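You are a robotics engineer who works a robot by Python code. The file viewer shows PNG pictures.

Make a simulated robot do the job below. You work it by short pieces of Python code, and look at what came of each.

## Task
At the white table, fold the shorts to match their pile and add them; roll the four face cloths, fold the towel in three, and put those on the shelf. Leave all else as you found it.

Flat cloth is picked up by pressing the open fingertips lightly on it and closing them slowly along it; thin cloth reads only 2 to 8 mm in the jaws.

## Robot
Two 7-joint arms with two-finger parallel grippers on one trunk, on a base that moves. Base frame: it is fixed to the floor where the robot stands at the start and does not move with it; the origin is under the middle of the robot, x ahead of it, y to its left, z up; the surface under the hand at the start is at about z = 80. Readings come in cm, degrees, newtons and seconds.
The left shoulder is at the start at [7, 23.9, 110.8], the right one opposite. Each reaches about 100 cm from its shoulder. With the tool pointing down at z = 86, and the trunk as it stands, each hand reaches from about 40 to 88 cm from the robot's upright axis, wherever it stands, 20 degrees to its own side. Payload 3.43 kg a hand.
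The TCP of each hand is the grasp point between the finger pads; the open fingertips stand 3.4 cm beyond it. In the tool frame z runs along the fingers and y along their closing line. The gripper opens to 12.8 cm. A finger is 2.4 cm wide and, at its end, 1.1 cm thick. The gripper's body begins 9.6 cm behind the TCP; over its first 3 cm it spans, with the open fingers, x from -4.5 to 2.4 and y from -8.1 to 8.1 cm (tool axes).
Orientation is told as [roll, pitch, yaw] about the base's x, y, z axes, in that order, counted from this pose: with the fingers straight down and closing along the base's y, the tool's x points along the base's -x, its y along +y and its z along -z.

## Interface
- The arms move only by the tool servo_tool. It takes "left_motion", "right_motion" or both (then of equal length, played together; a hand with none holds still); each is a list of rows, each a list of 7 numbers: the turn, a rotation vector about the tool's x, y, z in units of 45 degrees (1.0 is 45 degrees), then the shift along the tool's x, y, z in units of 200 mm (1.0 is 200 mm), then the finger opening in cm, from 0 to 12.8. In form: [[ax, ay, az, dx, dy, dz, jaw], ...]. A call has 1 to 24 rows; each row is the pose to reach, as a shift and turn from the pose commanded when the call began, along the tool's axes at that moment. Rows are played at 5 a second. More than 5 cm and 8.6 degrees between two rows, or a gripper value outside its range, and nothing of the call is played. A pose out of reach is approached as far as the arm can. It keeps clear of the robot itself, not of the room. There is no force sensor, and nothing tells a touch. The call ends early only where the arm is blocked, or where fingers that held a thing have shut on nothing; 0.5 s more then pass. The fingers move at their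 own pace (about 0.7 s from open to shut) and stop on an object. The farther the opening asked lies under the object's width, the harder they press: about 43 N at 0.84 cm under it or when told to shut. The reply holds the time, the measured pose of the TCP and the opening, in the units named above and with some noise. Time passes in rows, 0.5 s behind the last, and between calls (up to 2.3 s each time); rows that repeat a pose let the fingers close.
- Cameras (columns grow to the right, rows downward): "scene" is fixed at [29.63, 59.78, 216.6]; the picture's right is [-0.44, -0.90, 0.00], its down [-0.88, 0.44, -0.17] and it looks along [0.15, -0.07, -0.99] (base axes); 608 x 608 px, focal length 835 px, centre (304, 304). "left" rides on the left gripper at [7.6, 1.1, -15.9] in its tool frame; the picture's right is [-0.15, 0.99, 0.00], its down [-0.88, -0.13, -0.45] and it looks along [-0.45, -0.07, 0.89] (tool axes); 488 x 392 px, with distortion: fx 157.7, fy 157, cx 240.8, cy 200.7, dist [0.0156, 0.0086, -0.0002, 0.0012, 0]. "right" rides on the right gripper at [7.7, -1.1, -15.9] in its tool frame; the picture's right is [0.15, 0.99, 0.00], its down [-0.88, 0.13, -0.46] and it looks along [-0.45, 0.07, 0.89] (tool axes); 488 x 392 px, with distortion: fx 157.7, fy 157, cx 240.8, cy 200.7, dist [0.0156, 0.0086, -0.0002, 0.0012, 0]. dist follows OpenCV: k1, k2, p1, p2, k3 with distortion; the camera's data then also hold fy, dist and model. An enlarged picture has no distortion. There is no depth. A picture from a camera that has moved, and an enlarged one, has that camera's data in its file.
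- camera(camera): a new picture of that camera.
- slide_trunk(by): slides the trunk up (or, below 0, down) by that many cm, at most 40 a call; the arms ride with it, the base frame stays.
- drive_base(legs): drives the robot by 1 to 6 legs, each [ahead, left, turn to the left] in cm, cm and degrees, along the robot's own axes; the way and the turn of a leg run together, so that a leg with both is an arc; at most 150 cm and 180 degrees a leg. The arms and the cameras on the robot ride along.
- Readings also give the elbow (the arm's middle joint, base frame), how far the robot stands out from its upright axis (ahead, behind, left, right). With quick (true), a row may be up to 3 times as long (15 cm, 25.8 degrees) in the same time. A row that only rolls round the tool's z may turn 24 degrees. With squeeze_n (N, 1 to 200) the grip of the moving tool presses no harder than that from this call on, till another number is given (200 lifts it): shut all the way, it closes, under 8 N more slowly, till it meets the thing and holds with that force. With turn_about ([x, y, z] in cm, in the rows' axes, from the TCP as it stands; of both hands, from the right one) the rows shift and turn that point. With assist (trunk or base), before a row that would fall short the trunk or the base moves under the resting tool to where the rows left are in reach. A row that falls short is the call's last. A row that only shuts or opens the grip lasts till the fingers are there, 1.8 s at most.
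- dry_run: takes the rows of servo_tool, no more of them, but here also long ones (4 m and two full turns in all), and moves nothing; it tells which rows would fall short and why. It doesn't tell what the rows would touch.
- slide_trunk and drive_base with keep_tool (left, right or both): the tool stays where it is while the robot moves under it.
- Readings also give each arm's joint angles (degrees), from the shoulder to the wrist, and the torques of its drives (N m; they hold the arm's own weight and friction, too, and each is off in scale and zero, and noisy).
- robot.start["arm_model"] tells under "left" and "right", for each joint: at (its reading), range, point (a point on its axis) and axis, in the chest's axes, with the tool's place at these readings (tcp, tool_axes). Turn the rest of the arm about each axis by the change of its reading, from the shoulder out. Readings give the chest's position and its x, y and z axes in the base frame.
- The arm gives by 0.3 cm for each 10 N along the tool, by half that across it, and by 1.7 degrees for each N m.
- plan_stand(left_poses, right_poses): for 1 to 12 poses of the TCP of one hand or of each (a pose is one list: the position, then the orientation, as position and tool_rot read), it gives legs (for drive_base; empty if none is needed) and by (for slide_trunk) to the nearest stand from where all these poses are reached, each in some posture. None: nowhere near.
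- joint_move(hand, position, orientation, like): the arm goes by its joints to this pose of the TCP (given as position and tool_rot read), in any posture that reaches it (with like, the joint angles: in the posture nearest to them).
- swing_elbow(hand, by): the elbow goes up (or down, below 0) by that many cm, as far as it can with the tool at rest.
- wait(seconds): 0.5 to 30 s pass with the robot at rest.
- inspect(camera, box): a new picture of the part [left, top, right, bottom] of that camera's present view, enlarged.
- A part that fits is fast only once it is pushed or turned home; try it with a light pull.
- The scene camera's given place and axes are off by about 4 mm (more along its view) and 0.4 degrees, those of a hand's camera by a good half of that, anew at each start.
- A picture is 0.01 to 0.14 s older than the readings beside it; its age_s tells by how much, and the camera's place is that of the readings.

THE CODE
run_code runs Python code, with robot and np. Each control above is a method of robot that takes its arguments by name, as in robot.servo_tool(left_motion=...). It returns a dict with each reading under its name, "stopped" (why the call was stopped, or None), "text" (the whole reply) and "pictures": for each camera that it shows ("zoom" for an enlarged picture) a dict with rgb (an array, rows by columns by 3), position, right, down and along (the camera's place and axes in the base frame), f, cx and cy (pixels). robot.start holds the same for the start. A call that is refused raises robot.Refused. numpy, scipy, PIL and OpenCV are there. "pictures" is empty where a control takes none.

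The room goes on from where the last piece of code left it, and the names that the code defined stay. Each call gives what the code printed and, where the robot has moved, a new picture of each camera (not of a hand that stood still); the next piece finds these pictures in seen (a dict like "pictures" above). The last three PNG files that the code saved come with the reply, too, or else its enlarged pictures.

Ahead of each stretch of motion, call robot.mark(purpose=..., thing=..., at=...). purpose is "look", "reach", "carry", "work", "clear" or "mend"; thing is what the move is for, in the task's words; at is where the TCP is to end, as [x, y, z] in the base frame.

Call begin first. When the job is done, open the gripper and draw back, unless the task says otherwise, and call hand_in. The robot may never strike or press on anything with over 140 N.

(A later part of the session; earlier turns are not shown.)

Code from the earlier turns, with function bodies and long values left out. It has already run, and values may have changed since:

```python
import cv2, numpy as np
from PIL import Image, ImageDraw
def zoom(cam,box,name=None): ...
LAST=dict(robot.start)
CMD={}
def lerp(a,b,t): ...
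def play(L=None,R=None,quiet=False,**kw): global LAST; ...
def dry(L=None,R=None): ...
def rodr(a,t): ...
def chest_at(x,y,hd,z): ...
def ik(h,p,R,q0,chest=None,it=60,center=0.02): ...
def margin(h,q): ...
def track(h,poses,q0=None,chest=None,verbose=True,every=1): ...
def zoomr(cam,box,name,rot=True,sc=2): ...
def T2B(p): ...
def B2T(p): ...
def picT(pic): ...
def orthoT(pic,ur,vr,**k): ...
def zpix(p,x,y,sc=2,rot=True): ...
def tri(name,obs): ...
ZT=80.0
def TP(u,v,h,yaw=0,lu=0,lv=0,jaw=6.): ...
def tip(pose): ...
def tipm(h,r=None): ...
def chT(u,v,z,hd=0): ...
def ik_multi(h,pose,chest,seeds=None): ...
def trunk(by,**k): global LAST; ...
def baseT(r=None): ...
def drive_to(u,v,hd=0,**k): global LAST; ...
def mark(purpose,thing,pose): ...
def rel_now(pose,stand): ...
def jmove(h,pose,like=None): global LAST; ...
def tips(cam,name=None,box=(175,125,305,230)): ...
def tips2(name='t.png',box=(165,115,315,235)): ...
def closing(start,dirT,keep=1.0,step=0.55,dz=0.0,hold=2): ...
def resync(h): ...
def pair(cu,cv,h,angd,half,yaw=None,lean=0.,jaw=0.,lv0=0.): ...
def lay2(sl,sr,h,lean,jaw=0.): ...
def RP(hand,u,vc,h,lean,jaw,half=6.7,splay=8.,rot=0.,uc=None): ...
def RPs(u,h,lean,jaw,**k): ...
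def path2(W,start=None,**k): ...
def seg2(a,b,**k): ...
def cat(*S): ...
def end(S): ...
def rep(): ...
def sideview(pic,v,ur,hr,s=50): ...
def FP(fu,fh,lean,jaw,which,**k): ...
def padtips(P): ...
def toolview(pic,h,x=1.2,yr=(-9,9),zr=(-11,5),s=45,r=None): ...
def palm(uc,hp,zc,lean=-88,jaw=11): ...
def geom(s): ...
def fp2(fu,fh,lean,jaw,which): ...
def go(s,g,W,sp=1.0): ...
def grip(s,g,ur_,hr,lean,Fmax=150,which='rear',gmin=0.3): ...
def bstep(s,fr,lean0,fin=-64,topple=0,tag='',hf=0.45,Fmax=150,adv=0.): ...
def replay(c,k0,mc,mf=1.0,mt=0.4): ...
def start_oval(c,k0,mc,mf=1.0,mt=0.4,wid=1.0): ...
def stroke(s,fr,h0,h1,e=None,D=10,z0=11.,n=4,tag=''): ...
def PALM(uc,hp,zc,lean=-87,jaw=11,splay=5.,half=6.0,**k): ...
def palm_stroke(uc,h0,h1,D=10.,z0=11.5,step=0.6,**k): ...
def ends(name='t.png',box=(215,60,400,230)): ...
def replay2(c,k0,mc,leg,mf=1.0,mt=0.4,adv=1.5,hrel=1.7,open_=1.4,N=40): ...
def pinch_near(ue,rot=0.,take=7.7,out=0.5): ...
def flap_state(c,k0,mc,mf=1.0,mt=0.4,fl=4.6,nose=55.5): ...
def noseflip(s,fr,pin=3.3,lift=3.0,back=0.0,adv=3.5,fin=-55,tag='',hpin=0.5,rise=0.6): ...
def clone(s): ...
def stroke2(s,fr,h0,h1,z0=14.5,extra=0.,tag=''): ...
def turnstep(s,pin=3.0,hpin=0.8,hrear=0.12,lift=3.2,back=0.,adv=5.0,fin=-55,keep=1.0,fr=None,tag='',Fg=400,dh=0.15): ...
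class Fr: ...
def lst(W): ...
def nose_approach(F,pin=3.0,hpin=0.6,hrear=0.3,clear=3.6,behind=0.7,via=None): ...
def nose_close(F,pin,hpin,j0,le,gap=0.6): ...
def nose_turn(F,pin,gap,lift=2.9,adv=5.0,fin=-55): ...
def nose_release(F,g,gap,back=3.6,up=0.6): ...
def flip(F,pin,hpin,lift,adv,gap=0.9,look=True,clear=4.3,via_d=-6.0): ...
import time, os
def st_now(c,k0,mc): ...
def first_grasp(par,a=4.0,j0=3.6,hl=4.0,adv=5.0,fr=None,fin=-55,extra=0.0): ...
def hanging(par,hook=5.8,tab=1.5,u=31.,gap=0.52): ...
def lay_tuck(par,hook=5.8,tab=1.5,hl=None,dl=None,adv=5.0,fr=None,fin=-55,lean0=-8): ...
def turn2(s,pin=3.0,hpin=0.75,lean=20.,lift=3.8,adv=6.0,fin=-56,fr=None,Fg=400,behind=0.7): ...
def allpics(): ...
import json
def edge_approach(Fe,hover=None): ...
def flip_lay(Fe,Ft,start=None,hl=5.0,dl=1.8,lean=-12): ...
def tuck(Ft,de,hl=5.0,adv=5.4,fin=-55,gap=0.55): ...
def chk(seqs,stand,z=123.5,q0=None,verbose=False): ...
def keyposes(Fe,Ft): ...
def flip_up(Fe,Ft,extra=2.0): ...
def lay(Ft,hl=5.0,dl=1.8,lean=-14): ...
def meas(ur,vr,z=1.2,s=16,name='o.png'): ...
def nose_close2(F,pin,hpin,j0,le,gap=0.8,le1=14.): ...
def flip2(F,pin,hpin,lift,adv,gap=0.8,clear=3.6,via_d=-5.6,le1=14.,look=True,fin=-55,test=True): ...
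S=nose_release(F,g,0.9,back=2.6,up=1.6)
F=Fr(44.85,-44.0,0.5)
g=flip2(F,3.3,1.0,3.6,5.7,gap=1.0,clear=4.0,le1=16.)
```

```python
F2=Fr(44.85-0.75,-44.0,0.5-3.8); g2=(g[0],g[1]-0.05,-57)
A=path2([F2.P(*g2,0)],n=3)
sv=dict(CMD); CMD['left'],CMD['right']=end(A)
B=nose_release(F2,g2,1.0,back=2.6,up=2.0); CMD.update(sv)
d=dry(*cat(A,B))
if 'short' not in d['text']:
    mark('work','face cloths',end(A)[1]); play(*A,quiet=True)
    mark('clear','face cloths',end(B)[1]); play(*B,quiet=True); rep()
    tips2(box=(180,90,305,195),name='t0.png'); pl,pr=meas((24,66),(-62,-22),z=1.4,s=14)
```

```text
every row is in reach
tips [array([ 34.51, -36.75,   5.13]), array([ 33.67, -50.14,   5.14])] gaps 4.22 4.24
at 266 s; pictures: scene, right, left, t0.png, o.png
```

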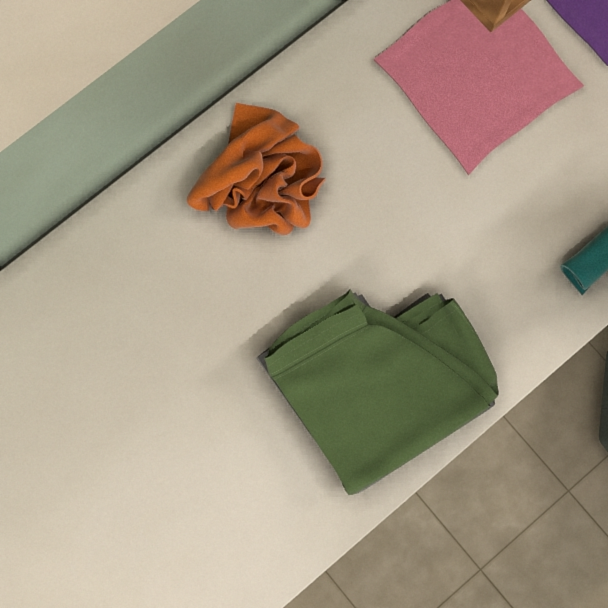

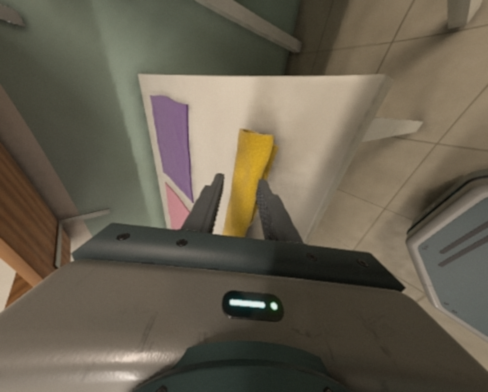

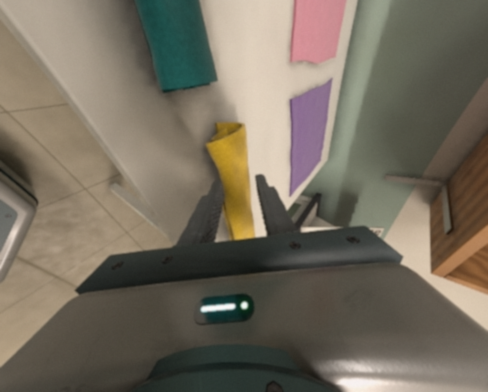

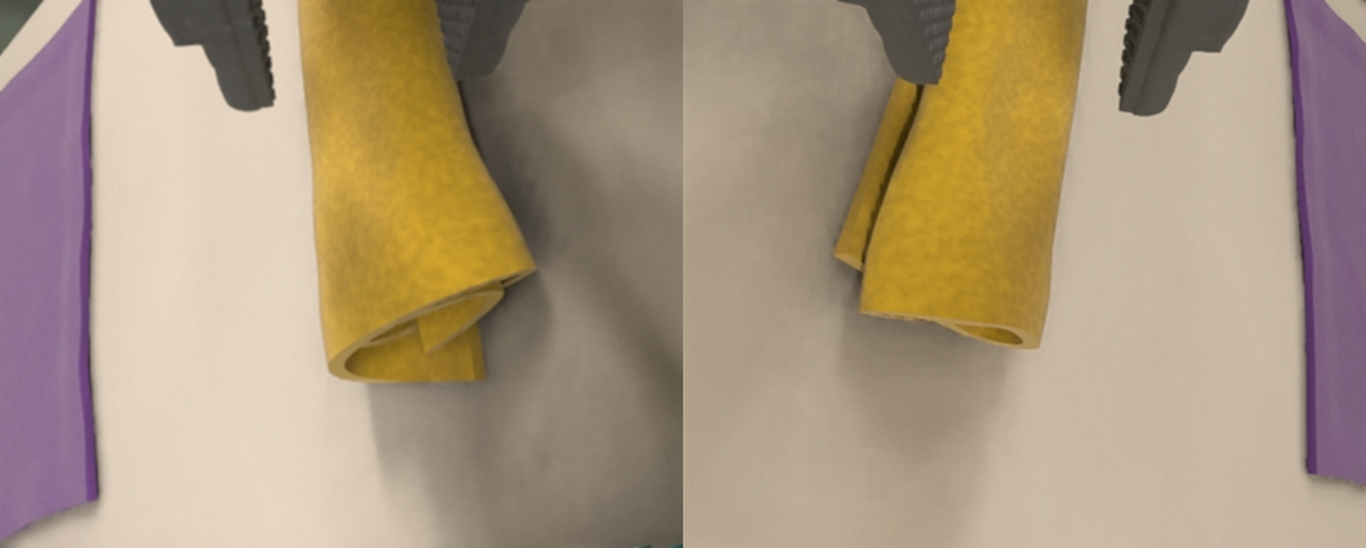

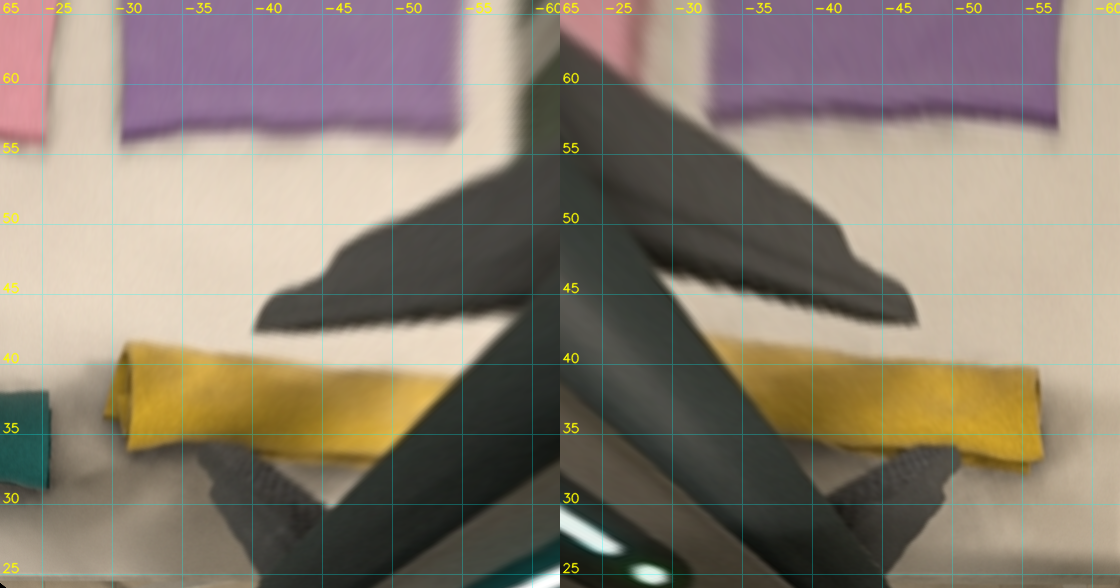

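```python
def shelf_clear(S,r=5.5):
    m=99
    for X in S:
        for p_ in X:
            for back,rr in ((23.6,r),(18.,5.0)):
                w=B2T(p_[0]-back*p_[1][:,2]); h=w[2]-80
                du=max(67-w[0],0); dh=max(36-h,h-38,0); dv=max(w[1]+1.5,-79-w[1],0)
                m=min(m,np.sqrt(du*du+dh*dh+dv*dv)-rr)
    return round(m,1)
HOOK=4.8; J0=3.5
stand=(-9.5,-33,-3.5); Fe=Fr(59.3,-44.3,0)
Hv=Fe.P(1.5,6.5,-16,J0); Hn=tuple(rel_now(x,stand) for x in Hv)
via=tuple(lerp(CMD[h],Hn[i],0.2) for i,h in enumerate(('left','right')))
via=tuple((v_[0]+np.array([0,0,1.6]),v_[1],v_[2]) for v_ in via)
S=path2([via,Hn],v=3.2,smooth=1.5)
chk(keyposes(Fe,Fr(47.5,-44,-2)),stand)
d=dry(*S); print(len(S[0]),[np.round(tip(x),1) for x in S[0]],shelf_clear(([Hv[0]],[Hv[1]])))
if 'short' not in d['text']:
    mark('reach','face cloths',Hv[1]); play(*S,quiet=True)
    drive_to(*stand); rep()
    pl,pr=meas((50,92),(-64,-24),z=0.25,s=14)
```

```text
(-9.5, -33, -3.5) 123.5 l worst (0.0, 10) marg (18, 6, 10) elb [ 33. -16. 100.] [ 41.   0. 125.] | r worst (0.0, 10) marg (10, 4, 10) elb [ 18. -87. 101.] [ 36. -68. 123.]
every row is in reach
8 [array([ 36.4, -36.8,   6.1]), array([ 38.6, -37. ,   6.8]), array([ 41. , -37.1,   6.8]), array([ 43.6, -37.3,   6.7]), array([ 46.2, -37.4,   6.6]), array([ 48.6, -37.6,   6.6]), array([ 50.8, -37.7,   6.5]), array([ 53. , -37.8,   6.5])] 8.6
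left [66.94, -21.89, 89.75] [16.4, -7.7, -78.3] gap 3.63 err [0. 0. 0.] 0.0 q [73.1, 17.5, -81.4, 88.3, 60.5, -80.1, -17.4] elb [39.3, 7.0, 111.8]
right [70.41, -35.9, 89.73] [-16.1, -7.8, 105.9] gap 3.65 err [0. 0. 0.] 0.0 q [66.5, 31.6, -70.3, 92.6, 62.4, -81.1, -38.2] elb [48.3, -70.2, 109.3]
t 269.9 base [-1.07, -34.75, 10.1] chest [-0.61, -34.57, 123.47] stopped None
baseT [ -9.3 -33.5  -3.6]
tips [array([ 60.8 , -37.58,   6.52]), array([ 60.84, -51.07,   6.49])] gaps 3.63 3.65
at 270 s; pictures: scene, right, left, o.png
```

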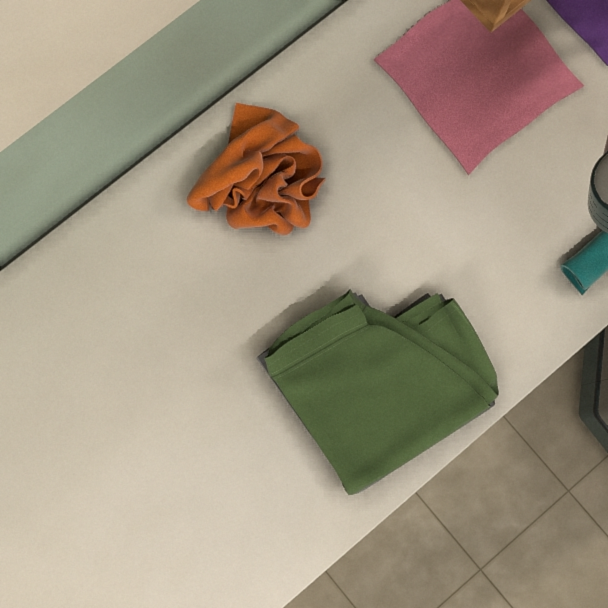

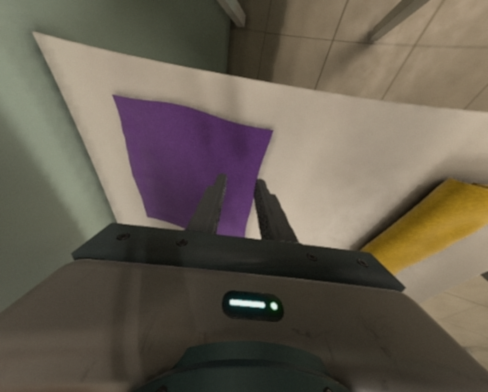

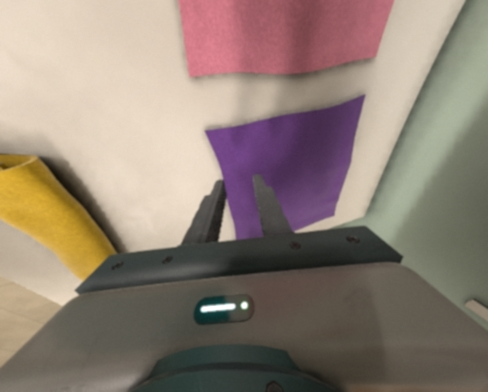

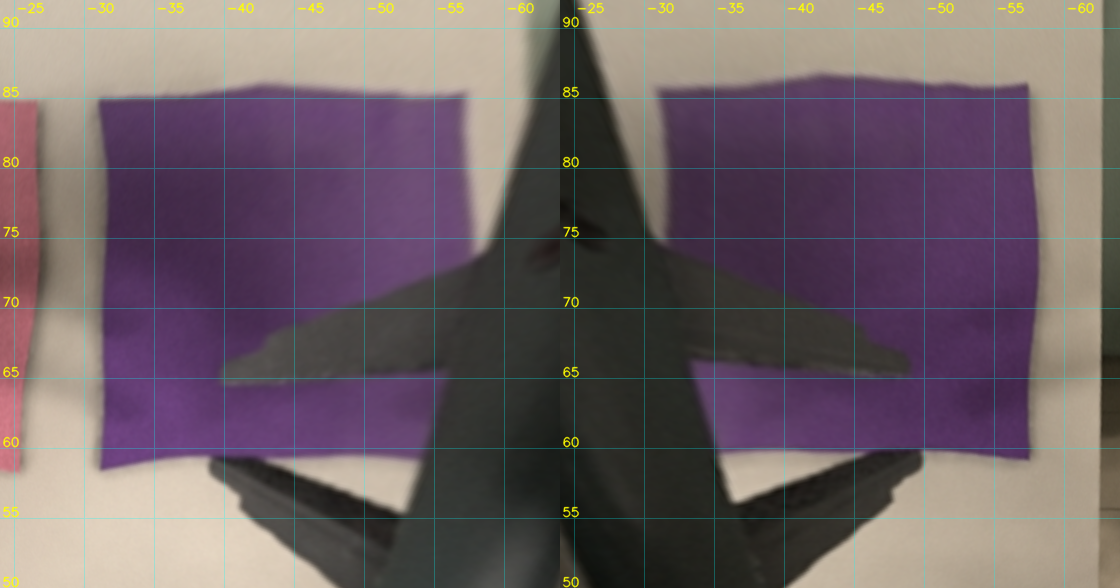

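```python
HOOK=4.7; J0=3.5
Fe=Fr(59.6,-44.3,0); Ft=Fr(47.5,-44.2,-1.5)
def edge_approach2(Fe):
    A=path2([Fe.P(HOOK-1.0,2.6,-7,J0),Fe.P(HOOK,1.1,0,J0)],v=2.0,w=6,smooth=0.8); B=seg2(end(A),Fe.P(HOOK,0.17,0,J0),n=3)
    dv=(Fe.e[0],Fe.e[1],0)
    return cat(A,B,(closing(B[0][-1],dv,step=0.55,hold=2),closing(B[1][-1],dv,step=0.55,hold=2)))
S=edge_approach2(Fe); print('shelf clearance',shelf_clear(S)); d=dry(*S)
if 'short' not in d['text'] and shelf_clear(S)>1.5:
    mark('reach','face cloths',end(S)[1]); play(*S,squeeze_n=15,quiet=True); rep()
    tips2(box=(180,100,305,205),name='t0.png')
```

```text
shelf clearance 3.1
every row is in reach
tips [array([ 65.87, -37.64,   0.52]), array([ 65.83, -50.95,   0.5 ])] gaps 0.46 0.45
at 274 s; pictures: scene, right, left, t0.png
```

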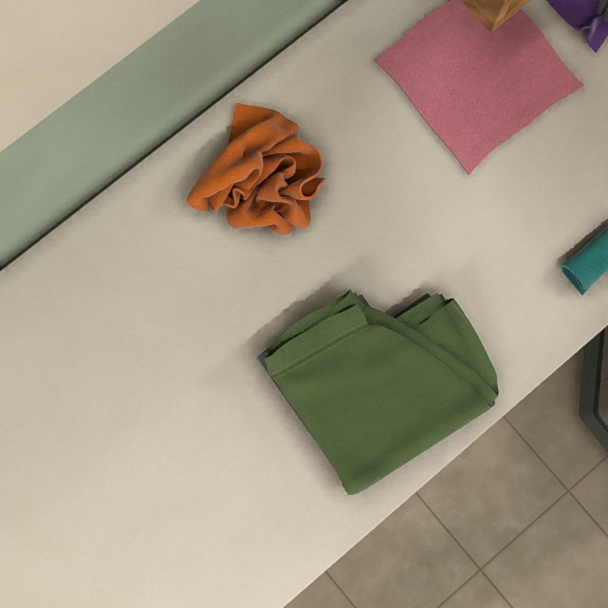

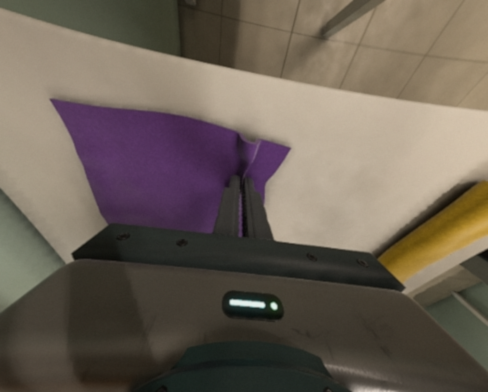

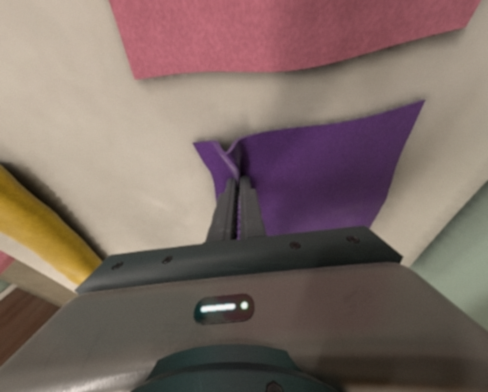

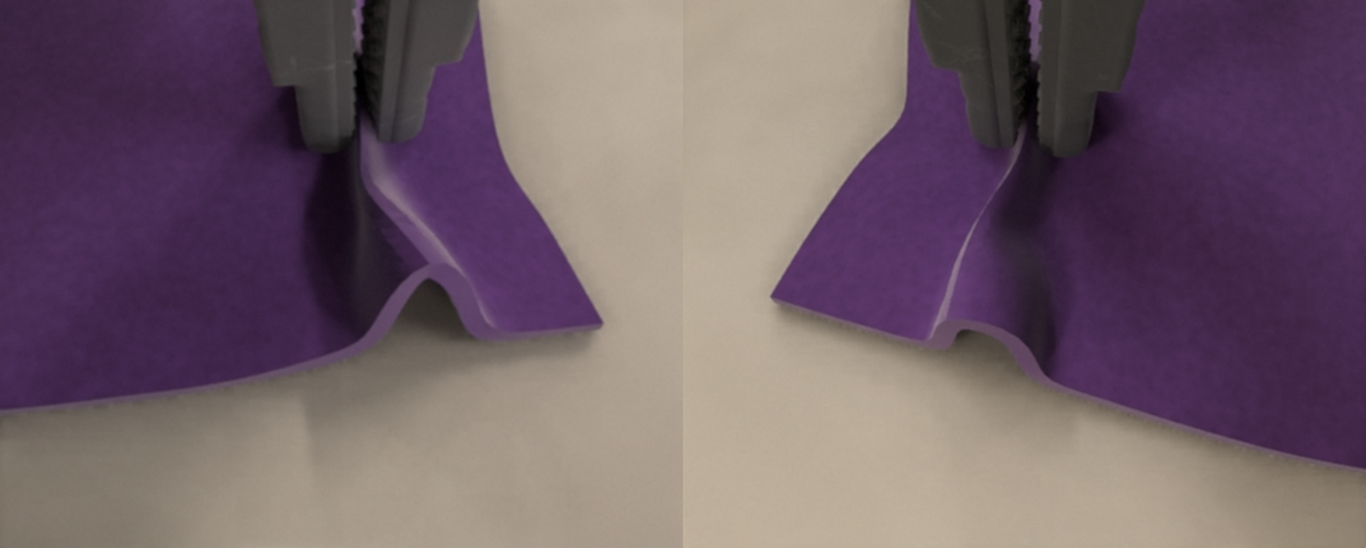

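```python
def far_flip(Fe,Ft):
    d0=HOOK+(J0-0.5)/2; Ll=26.3-HOOK-1.55; df=Ll-6.85
    p0=np.array([Fe.u,Fe.v])+Fe.e*d0; p1=np.array([Ft.u,Ft.v])+Ft.e*(-1.2)
    pm=p0+(p1-p0)*0.66; Fm=Fr(pm[0],pm[1],(Fe.rot+Ft.rot)/2)
    up=path2([Fe.P(d0-2.3,1.9,-9,0),Fm.P(0,Ll*0.6,-12,0),Ft.P(-1.2,Ll+2.0,-8,0)],v=2.8,smooth=2.0)
    up=cat(up,([up[0][-1]],[up[1][-1]]))
    dn=path2([Ft.P(2.8,Ll-1.1,-8,0),Ft.P(Ll+1.85-8.0,8.0,-16,0),Ft.P(df+4.4,6.0,-22,0)],start=end(up),v=2.2,smooth=1.5)
    tk=path2([Ft.P(df+2.9,4.3,-37,0)],start=end(dn),v=0.8,w=6)
    return up,dn,tk,df
up,dn,tk,df=far_flip(Fe,Ft); S=cat(up,dn,tk); print('shelf clearance',shelf_clear(S),df); d=dry(*S)
def corners(name='t0.png'):
    a=zoom('left',(195,112,275,176)); b=zoom('right',(210,112,290,176))
    im=np.hstack([a['rgb'][::-1,::-1],b['rgb'][::-1,::-1]]); Image.fromarray(im).resize((1464,588),Image.LANCZOS).save(name)
if 'short' not in d['text'] and shelf_clear(S)>1.5:
    mark('work','face cloths',end(S)[1]); play(*up,quiet=True); rep(); tips2(box=(150,60,330,220),name='t1.png')
    play(*cat(dn,tk),quiet=True); rep(); corners()
```

```text
shelf clearance 4.3 13.200000000000001
every row is in reach
tips [array([ 46.5 , -37.46,  22.06]), array([ 46.14, -50.87,  22.03])] gaps 0.45 0.45
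tips [array([ 63.69, -37.9 ,   4.34]), array([ 63.42, -51.24,   4.25])] gaps 0.45 0.43
at 283 s; pictures: scene, right, left, t1.png, t0.png
```

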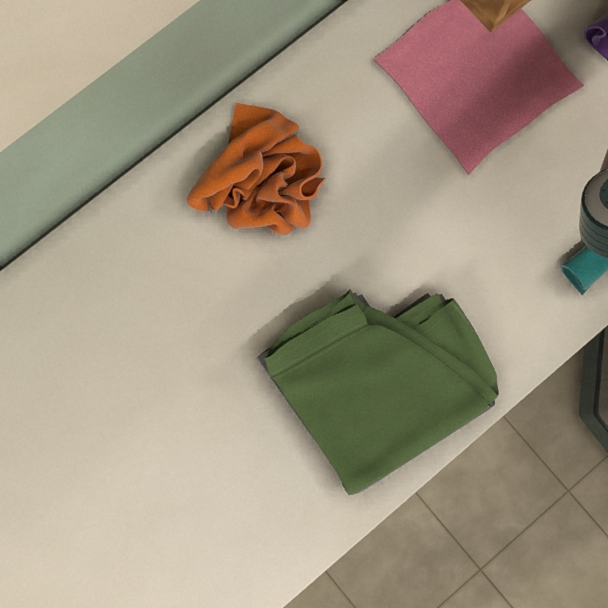

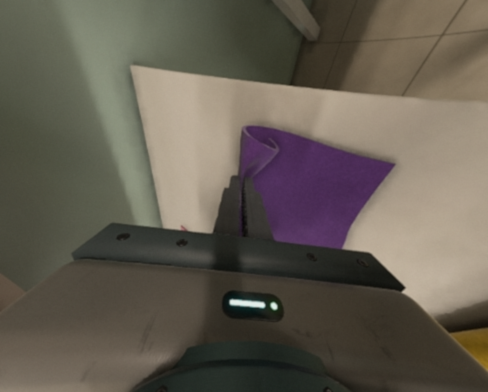

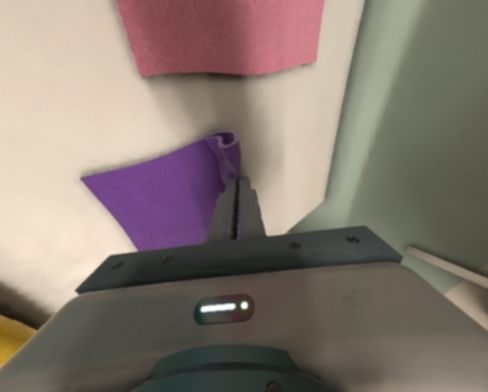

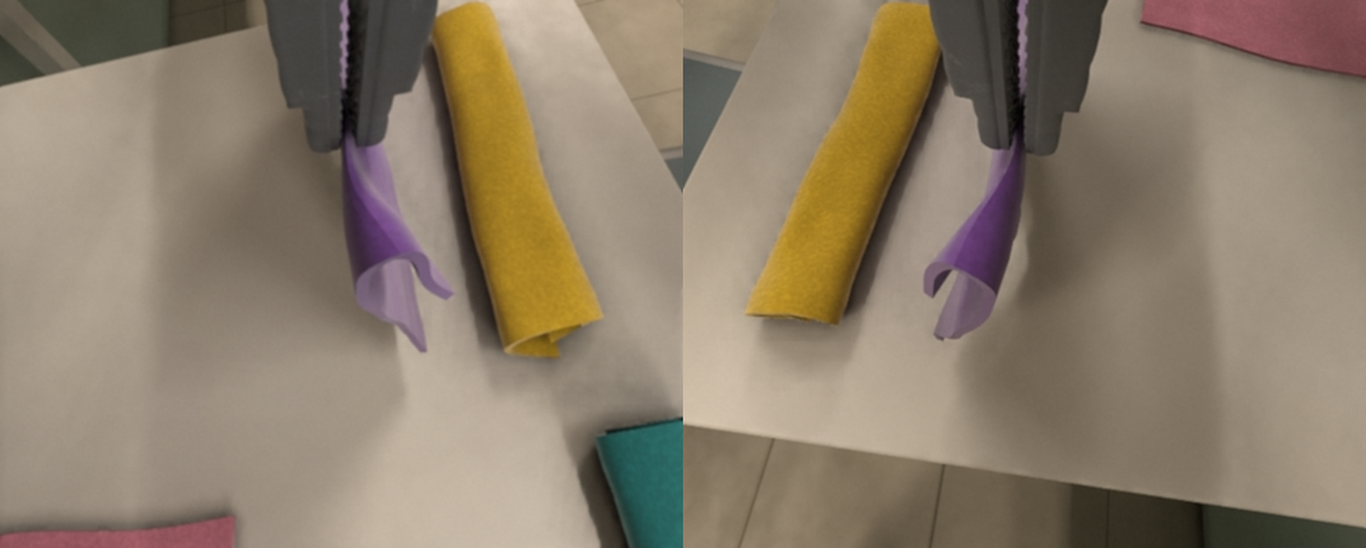

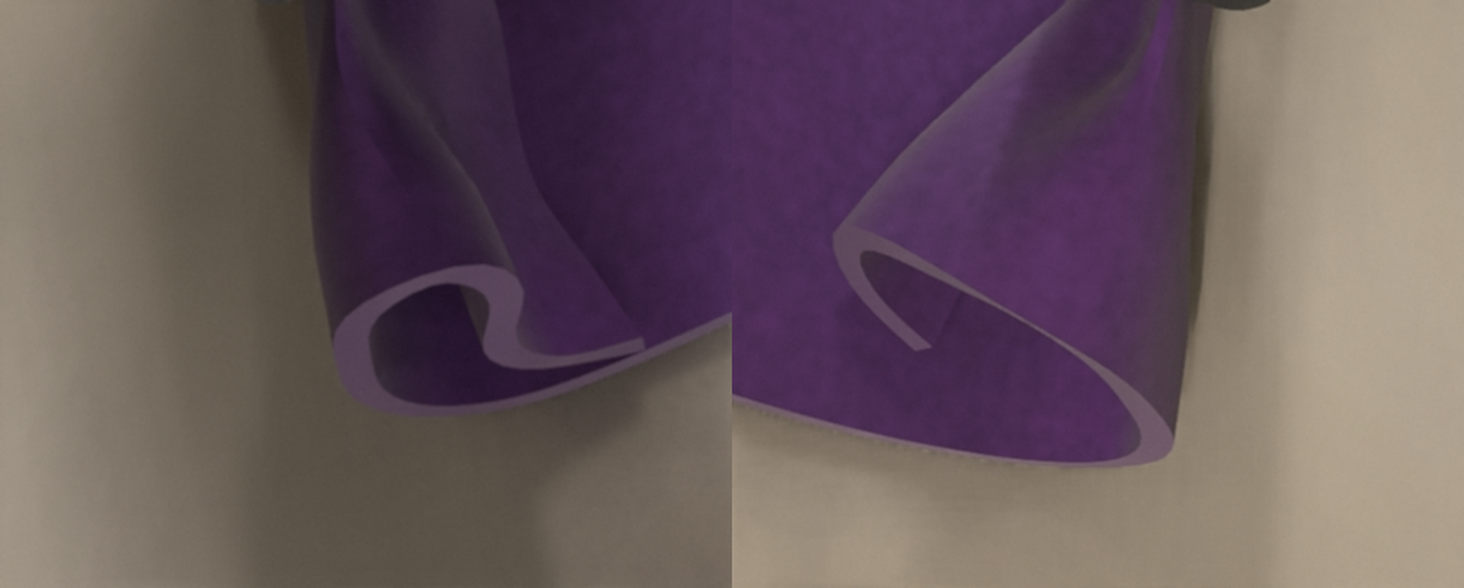

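```python
A=path2([Ft.P(df+3.4,6.4,-46,0)],v=1.0)
B=path2([Ft.P(df+0.2,4.6,-53,0)],start=end(A),v=0.9,w=6)
S=cat(A,B); d=dry(*S)
if 'short' not in d['text']:
    mark('work','face cloths',end(S)[1]); play(*S,quiet=True); rep(); corners()
```

```text
every row is in reach
tips [array([ 61.02, -37.93,   4.71]), array([ 60.73, -51.22,   4.6 ])] gaps 0.43 0.42
at 286 s; pictures: scene, right, left, t0.png
```

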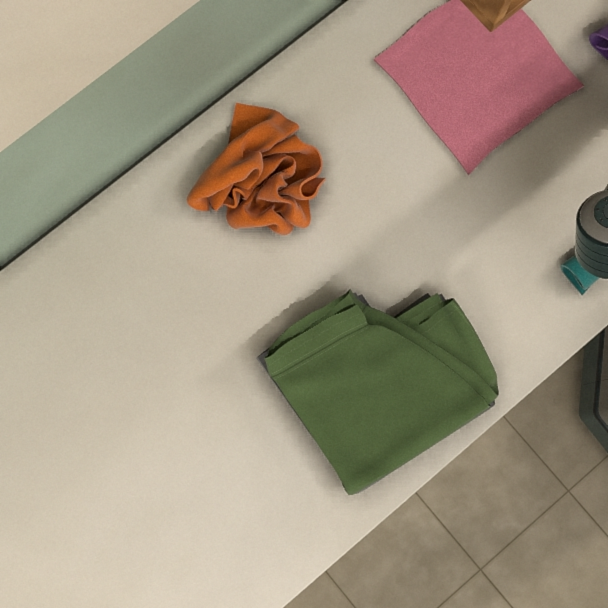

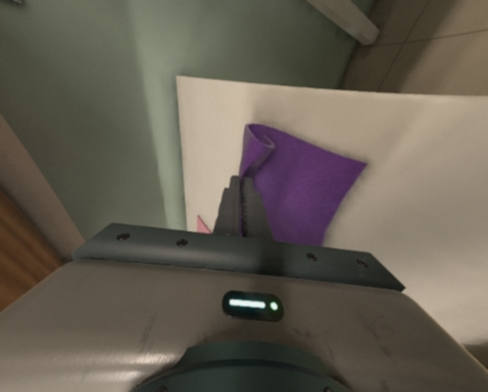

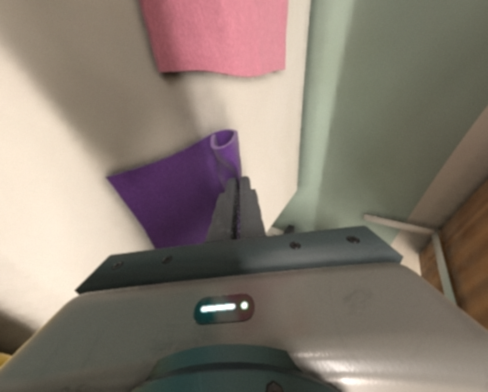

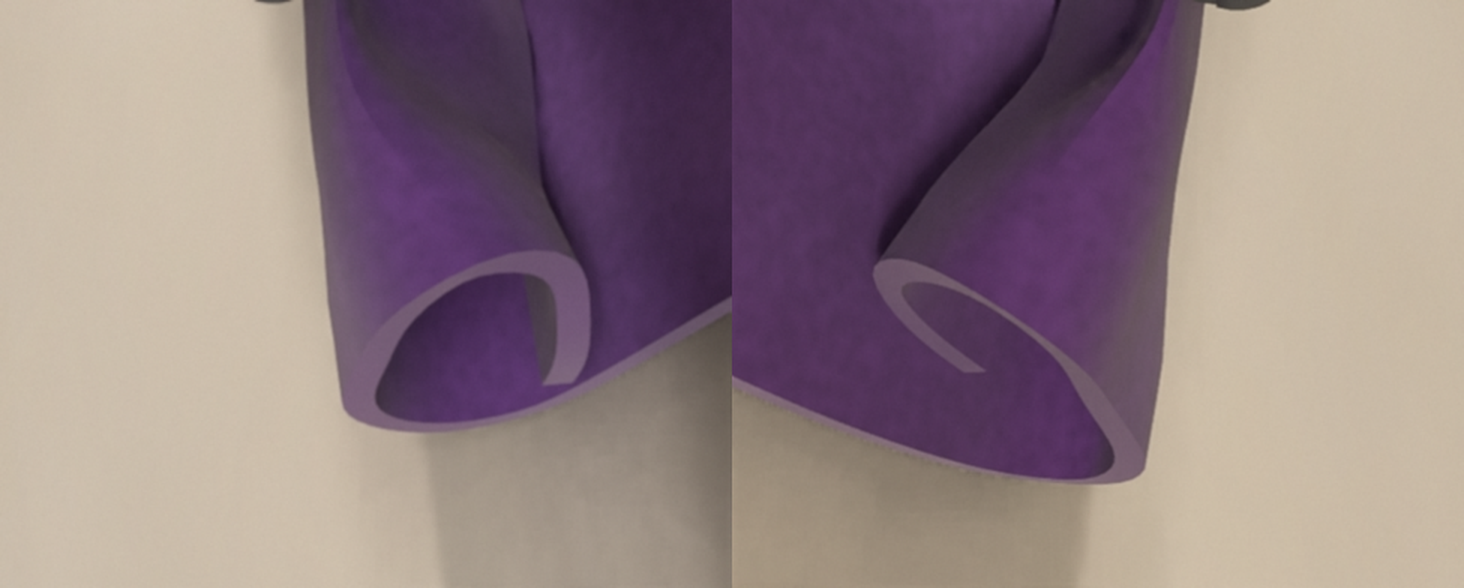

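```python
g=(df+0.1,1.8,-55)
S=path2([Ft.P(df-0.4,3.1,-55,0),Ft.P(*g,0)],v=0.9,w=7,smooth=0.6)
mark('work','face cloths',end(S)[1]); play(*S,quiet=True); rep()
tips2(box=(180,100,305,205),name='t0.png'); pl,pr=meas((42,72),(-62,-26),z=1.2)
```

```text
tips [array([ 60.94, -37.93,   1.93]), array([ 60.6 , -51.26,   1.83])] gaps 0.43 0.42
at 287 s; pictures: scene, right, left, t0.png, o.png
```

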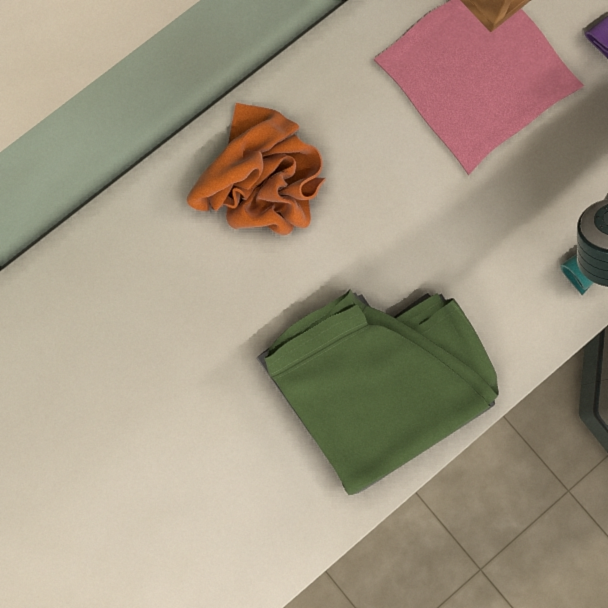

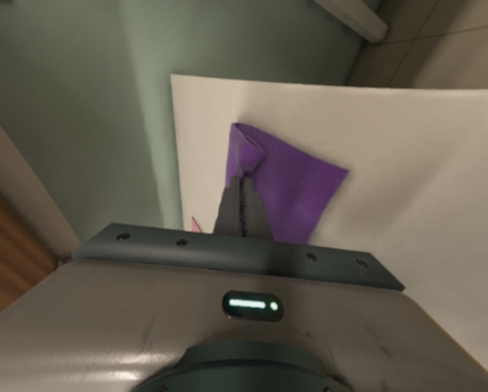

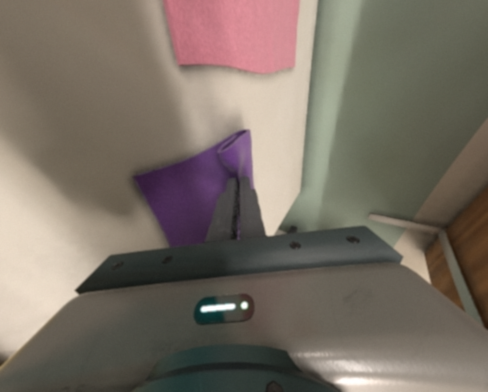

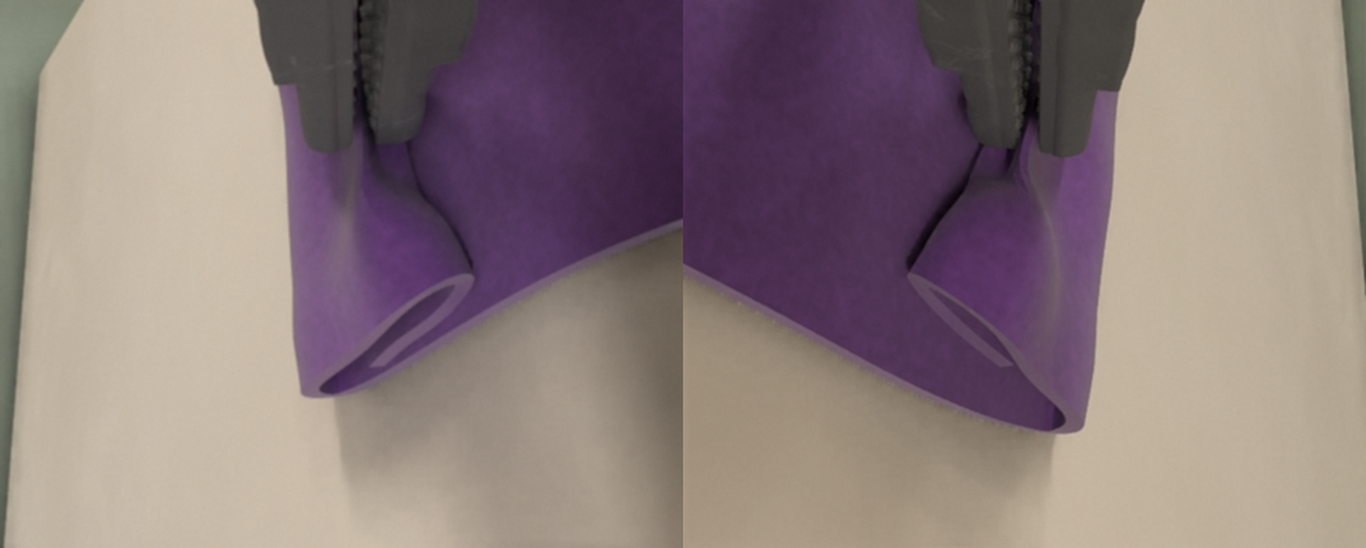

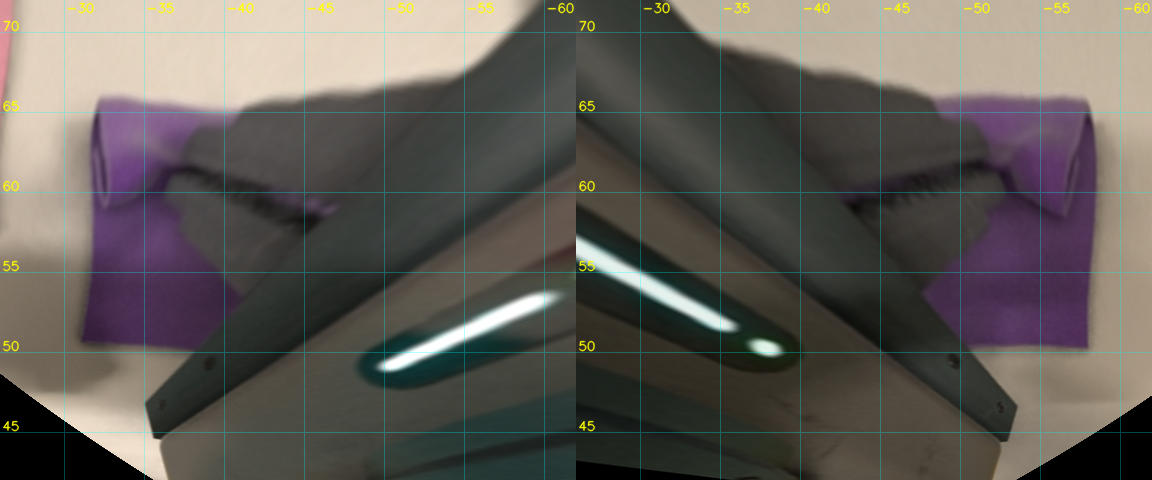

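```python
g=(df+2.7,1.85,-55)
S=path2([Ft.P(df+1.4,2.3,-55,0),Ft.P(*g,0)],v=0.8,w=7,smooth=0.6)
mark('work','face cloths',end(S)[1]); play(*S,quiet=True); rep()
tips2(box=(180,100,305,205),name='t0.png'); pl,pr=meas((42,72),(-62,-26),z=1.2)
```

```text
tips [array([ 63.5 , -37.98,   1.95]), array([ 63.16, -51.29,   1.88])] gaps 0.43 0.42
at 289 s; pictures: scene, right, left, t0.png, o.png
```

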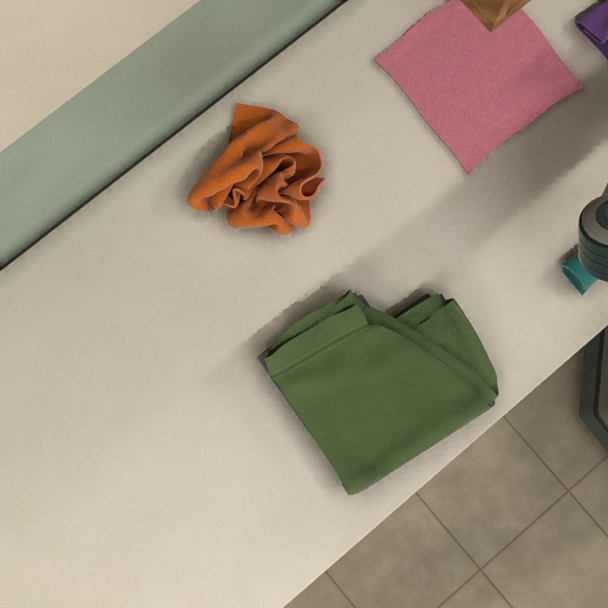

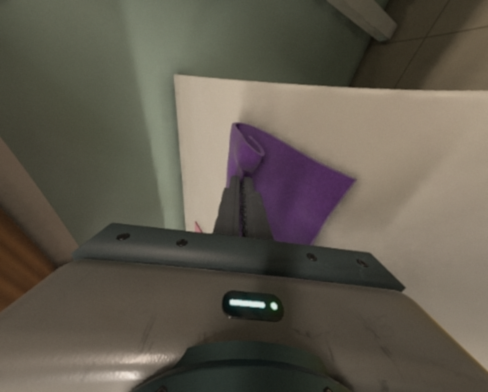

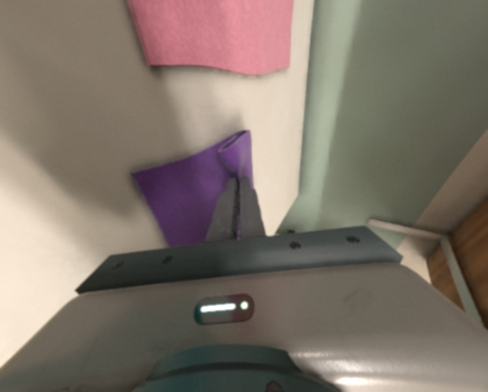

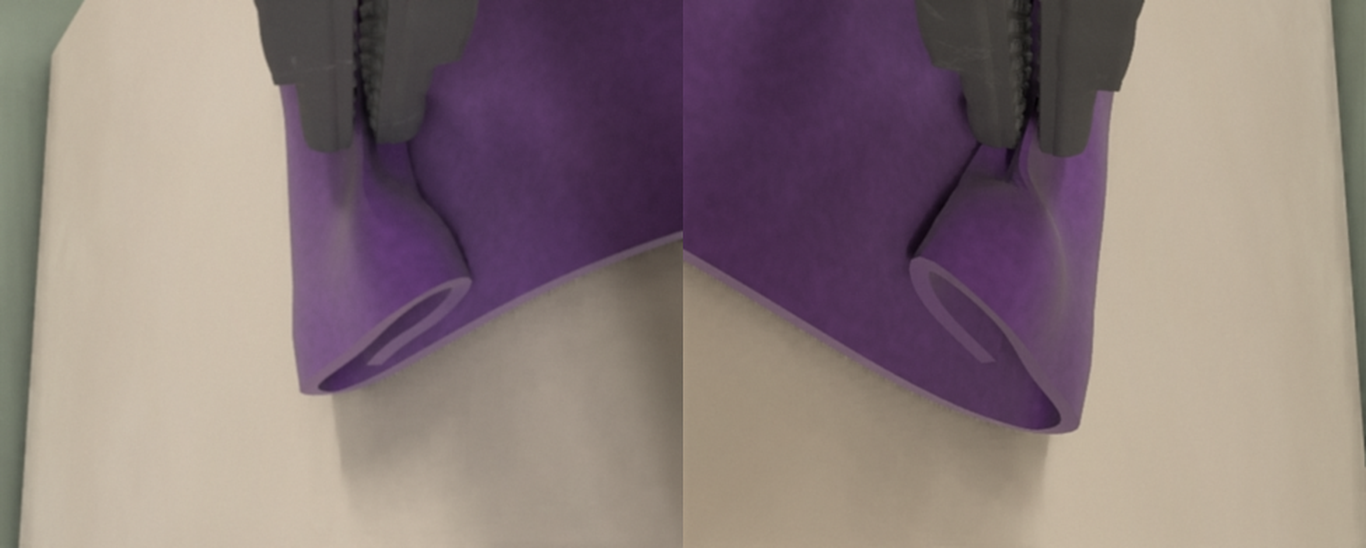

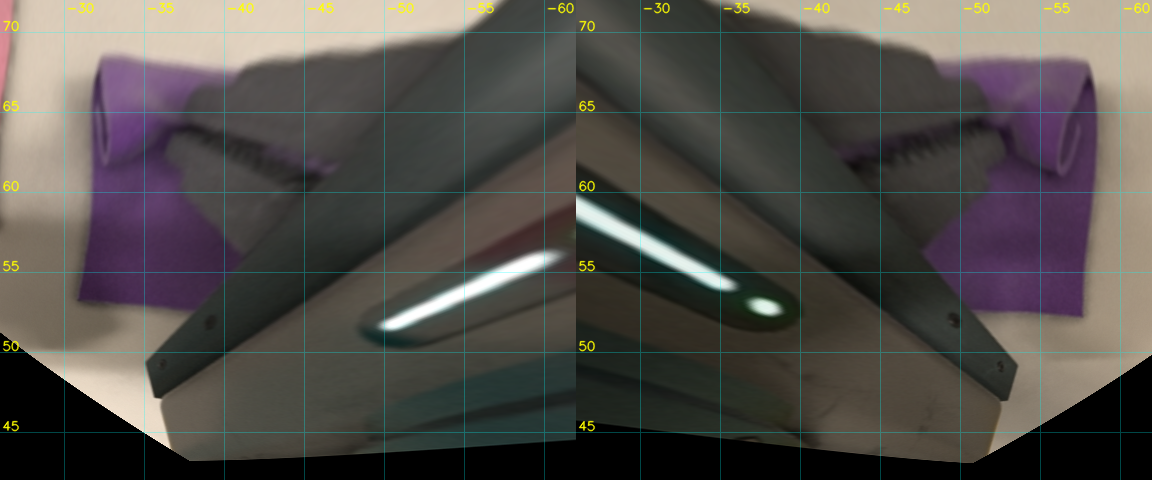

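```python
fs=sorted(f for f in os.listdir('pics') if f.endswith('_left.json'))[-8:]
def loadp(f):
    j=json.load(open('pics/'+f)); j['rgb']=np.array(Image.open('pics/'+f[:-5]+'.png').convert('RGB')); return j
ims=[]
for f in fs:
    p_=loadp(f); print(f,np.round(B2T(np.array(p_['position'])),1),p_['f'])
    if p_['f']<170: ims.append(orthoT(p_,(42,72),(-42,-26),z=ZT+0.25,s=11,grid=5))
Image.fromarray(np.hstack(ims)).save('o.png')
a=zoom('left',(195,150,265,206)); b=zoom('right',(218,150,288,206))
im=np.hstack([a['rgb'][::-1,::-1],b['rgb'][::-1,::-1]]); im=np.clip(im.astype(float)*1.8,0,255).astype(np.uint8); Image.fromarray(im).resize((1464,588),Image.LANCZOS).save('t0.png')
```

```text
377_left.json [ 56.8 -27.3 104.2] 157.7
382_left.json [ 67.1 -27.2  98.6] 157.7
390_left.json [ 54.1 -27.3  99.5] 157.7
395_left.json [ 47.6 -27.2  96.6] 157.7
399_left.json [ 47.1 -27.2  93.3] 157.7
401_left.json [ 47.1 -27.2  93.3] 157.7
405_left.json [ 49.7 -27.2  93.3] 157.7
407_left.json [ 49.7 -27.2  93.3] 157.7
at 289 s; pictures: o.png, t0.png
```

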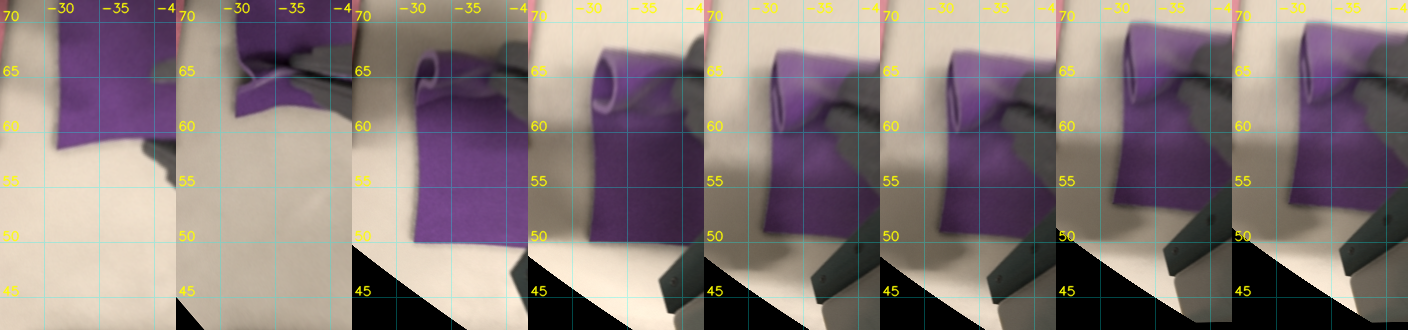

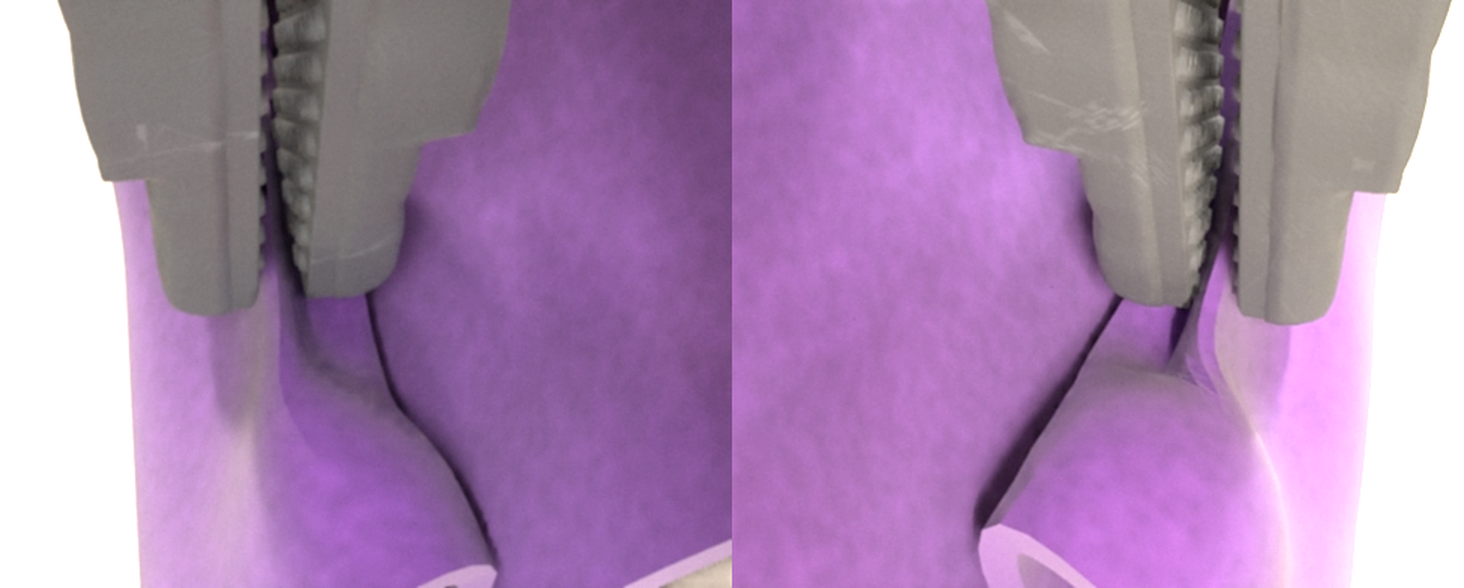

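```python
g=(df+2.7-6.0,1.55,-55)
A=path2([Ft.P(df+2.6,1.55,-55,0)],n=2); A=cat(A,path2([Ft.P(*g,0)],start=end(A),v=1.4))
mark('work','face cloths',end(A)[1]); play(*A,quiet=True); rep()
S=nose_release(Ft,g,0.5,back=2.8,up=1.7)
mark('clear','face cloths',end(S)[1]); play(*S,quiet=True); rep()
tips2(box=(180,90,305,195),name='t0.png'); pl,pr=meas((40,70),(-62,-26),z=1.2)
```

```text
tips [array([ 57.46, -37.8 ,   1.68]), array([ 57.17, -51.14,   1.62])] gaps 0.43 0.42
tips [array([ 55.8 , -37.79,   4.5 ]), array([ 55.52, -51.11,   4.43])] gaps 3.7 3.73
at 292 s; pictures: scene, right, left, t0.png, o.png
```

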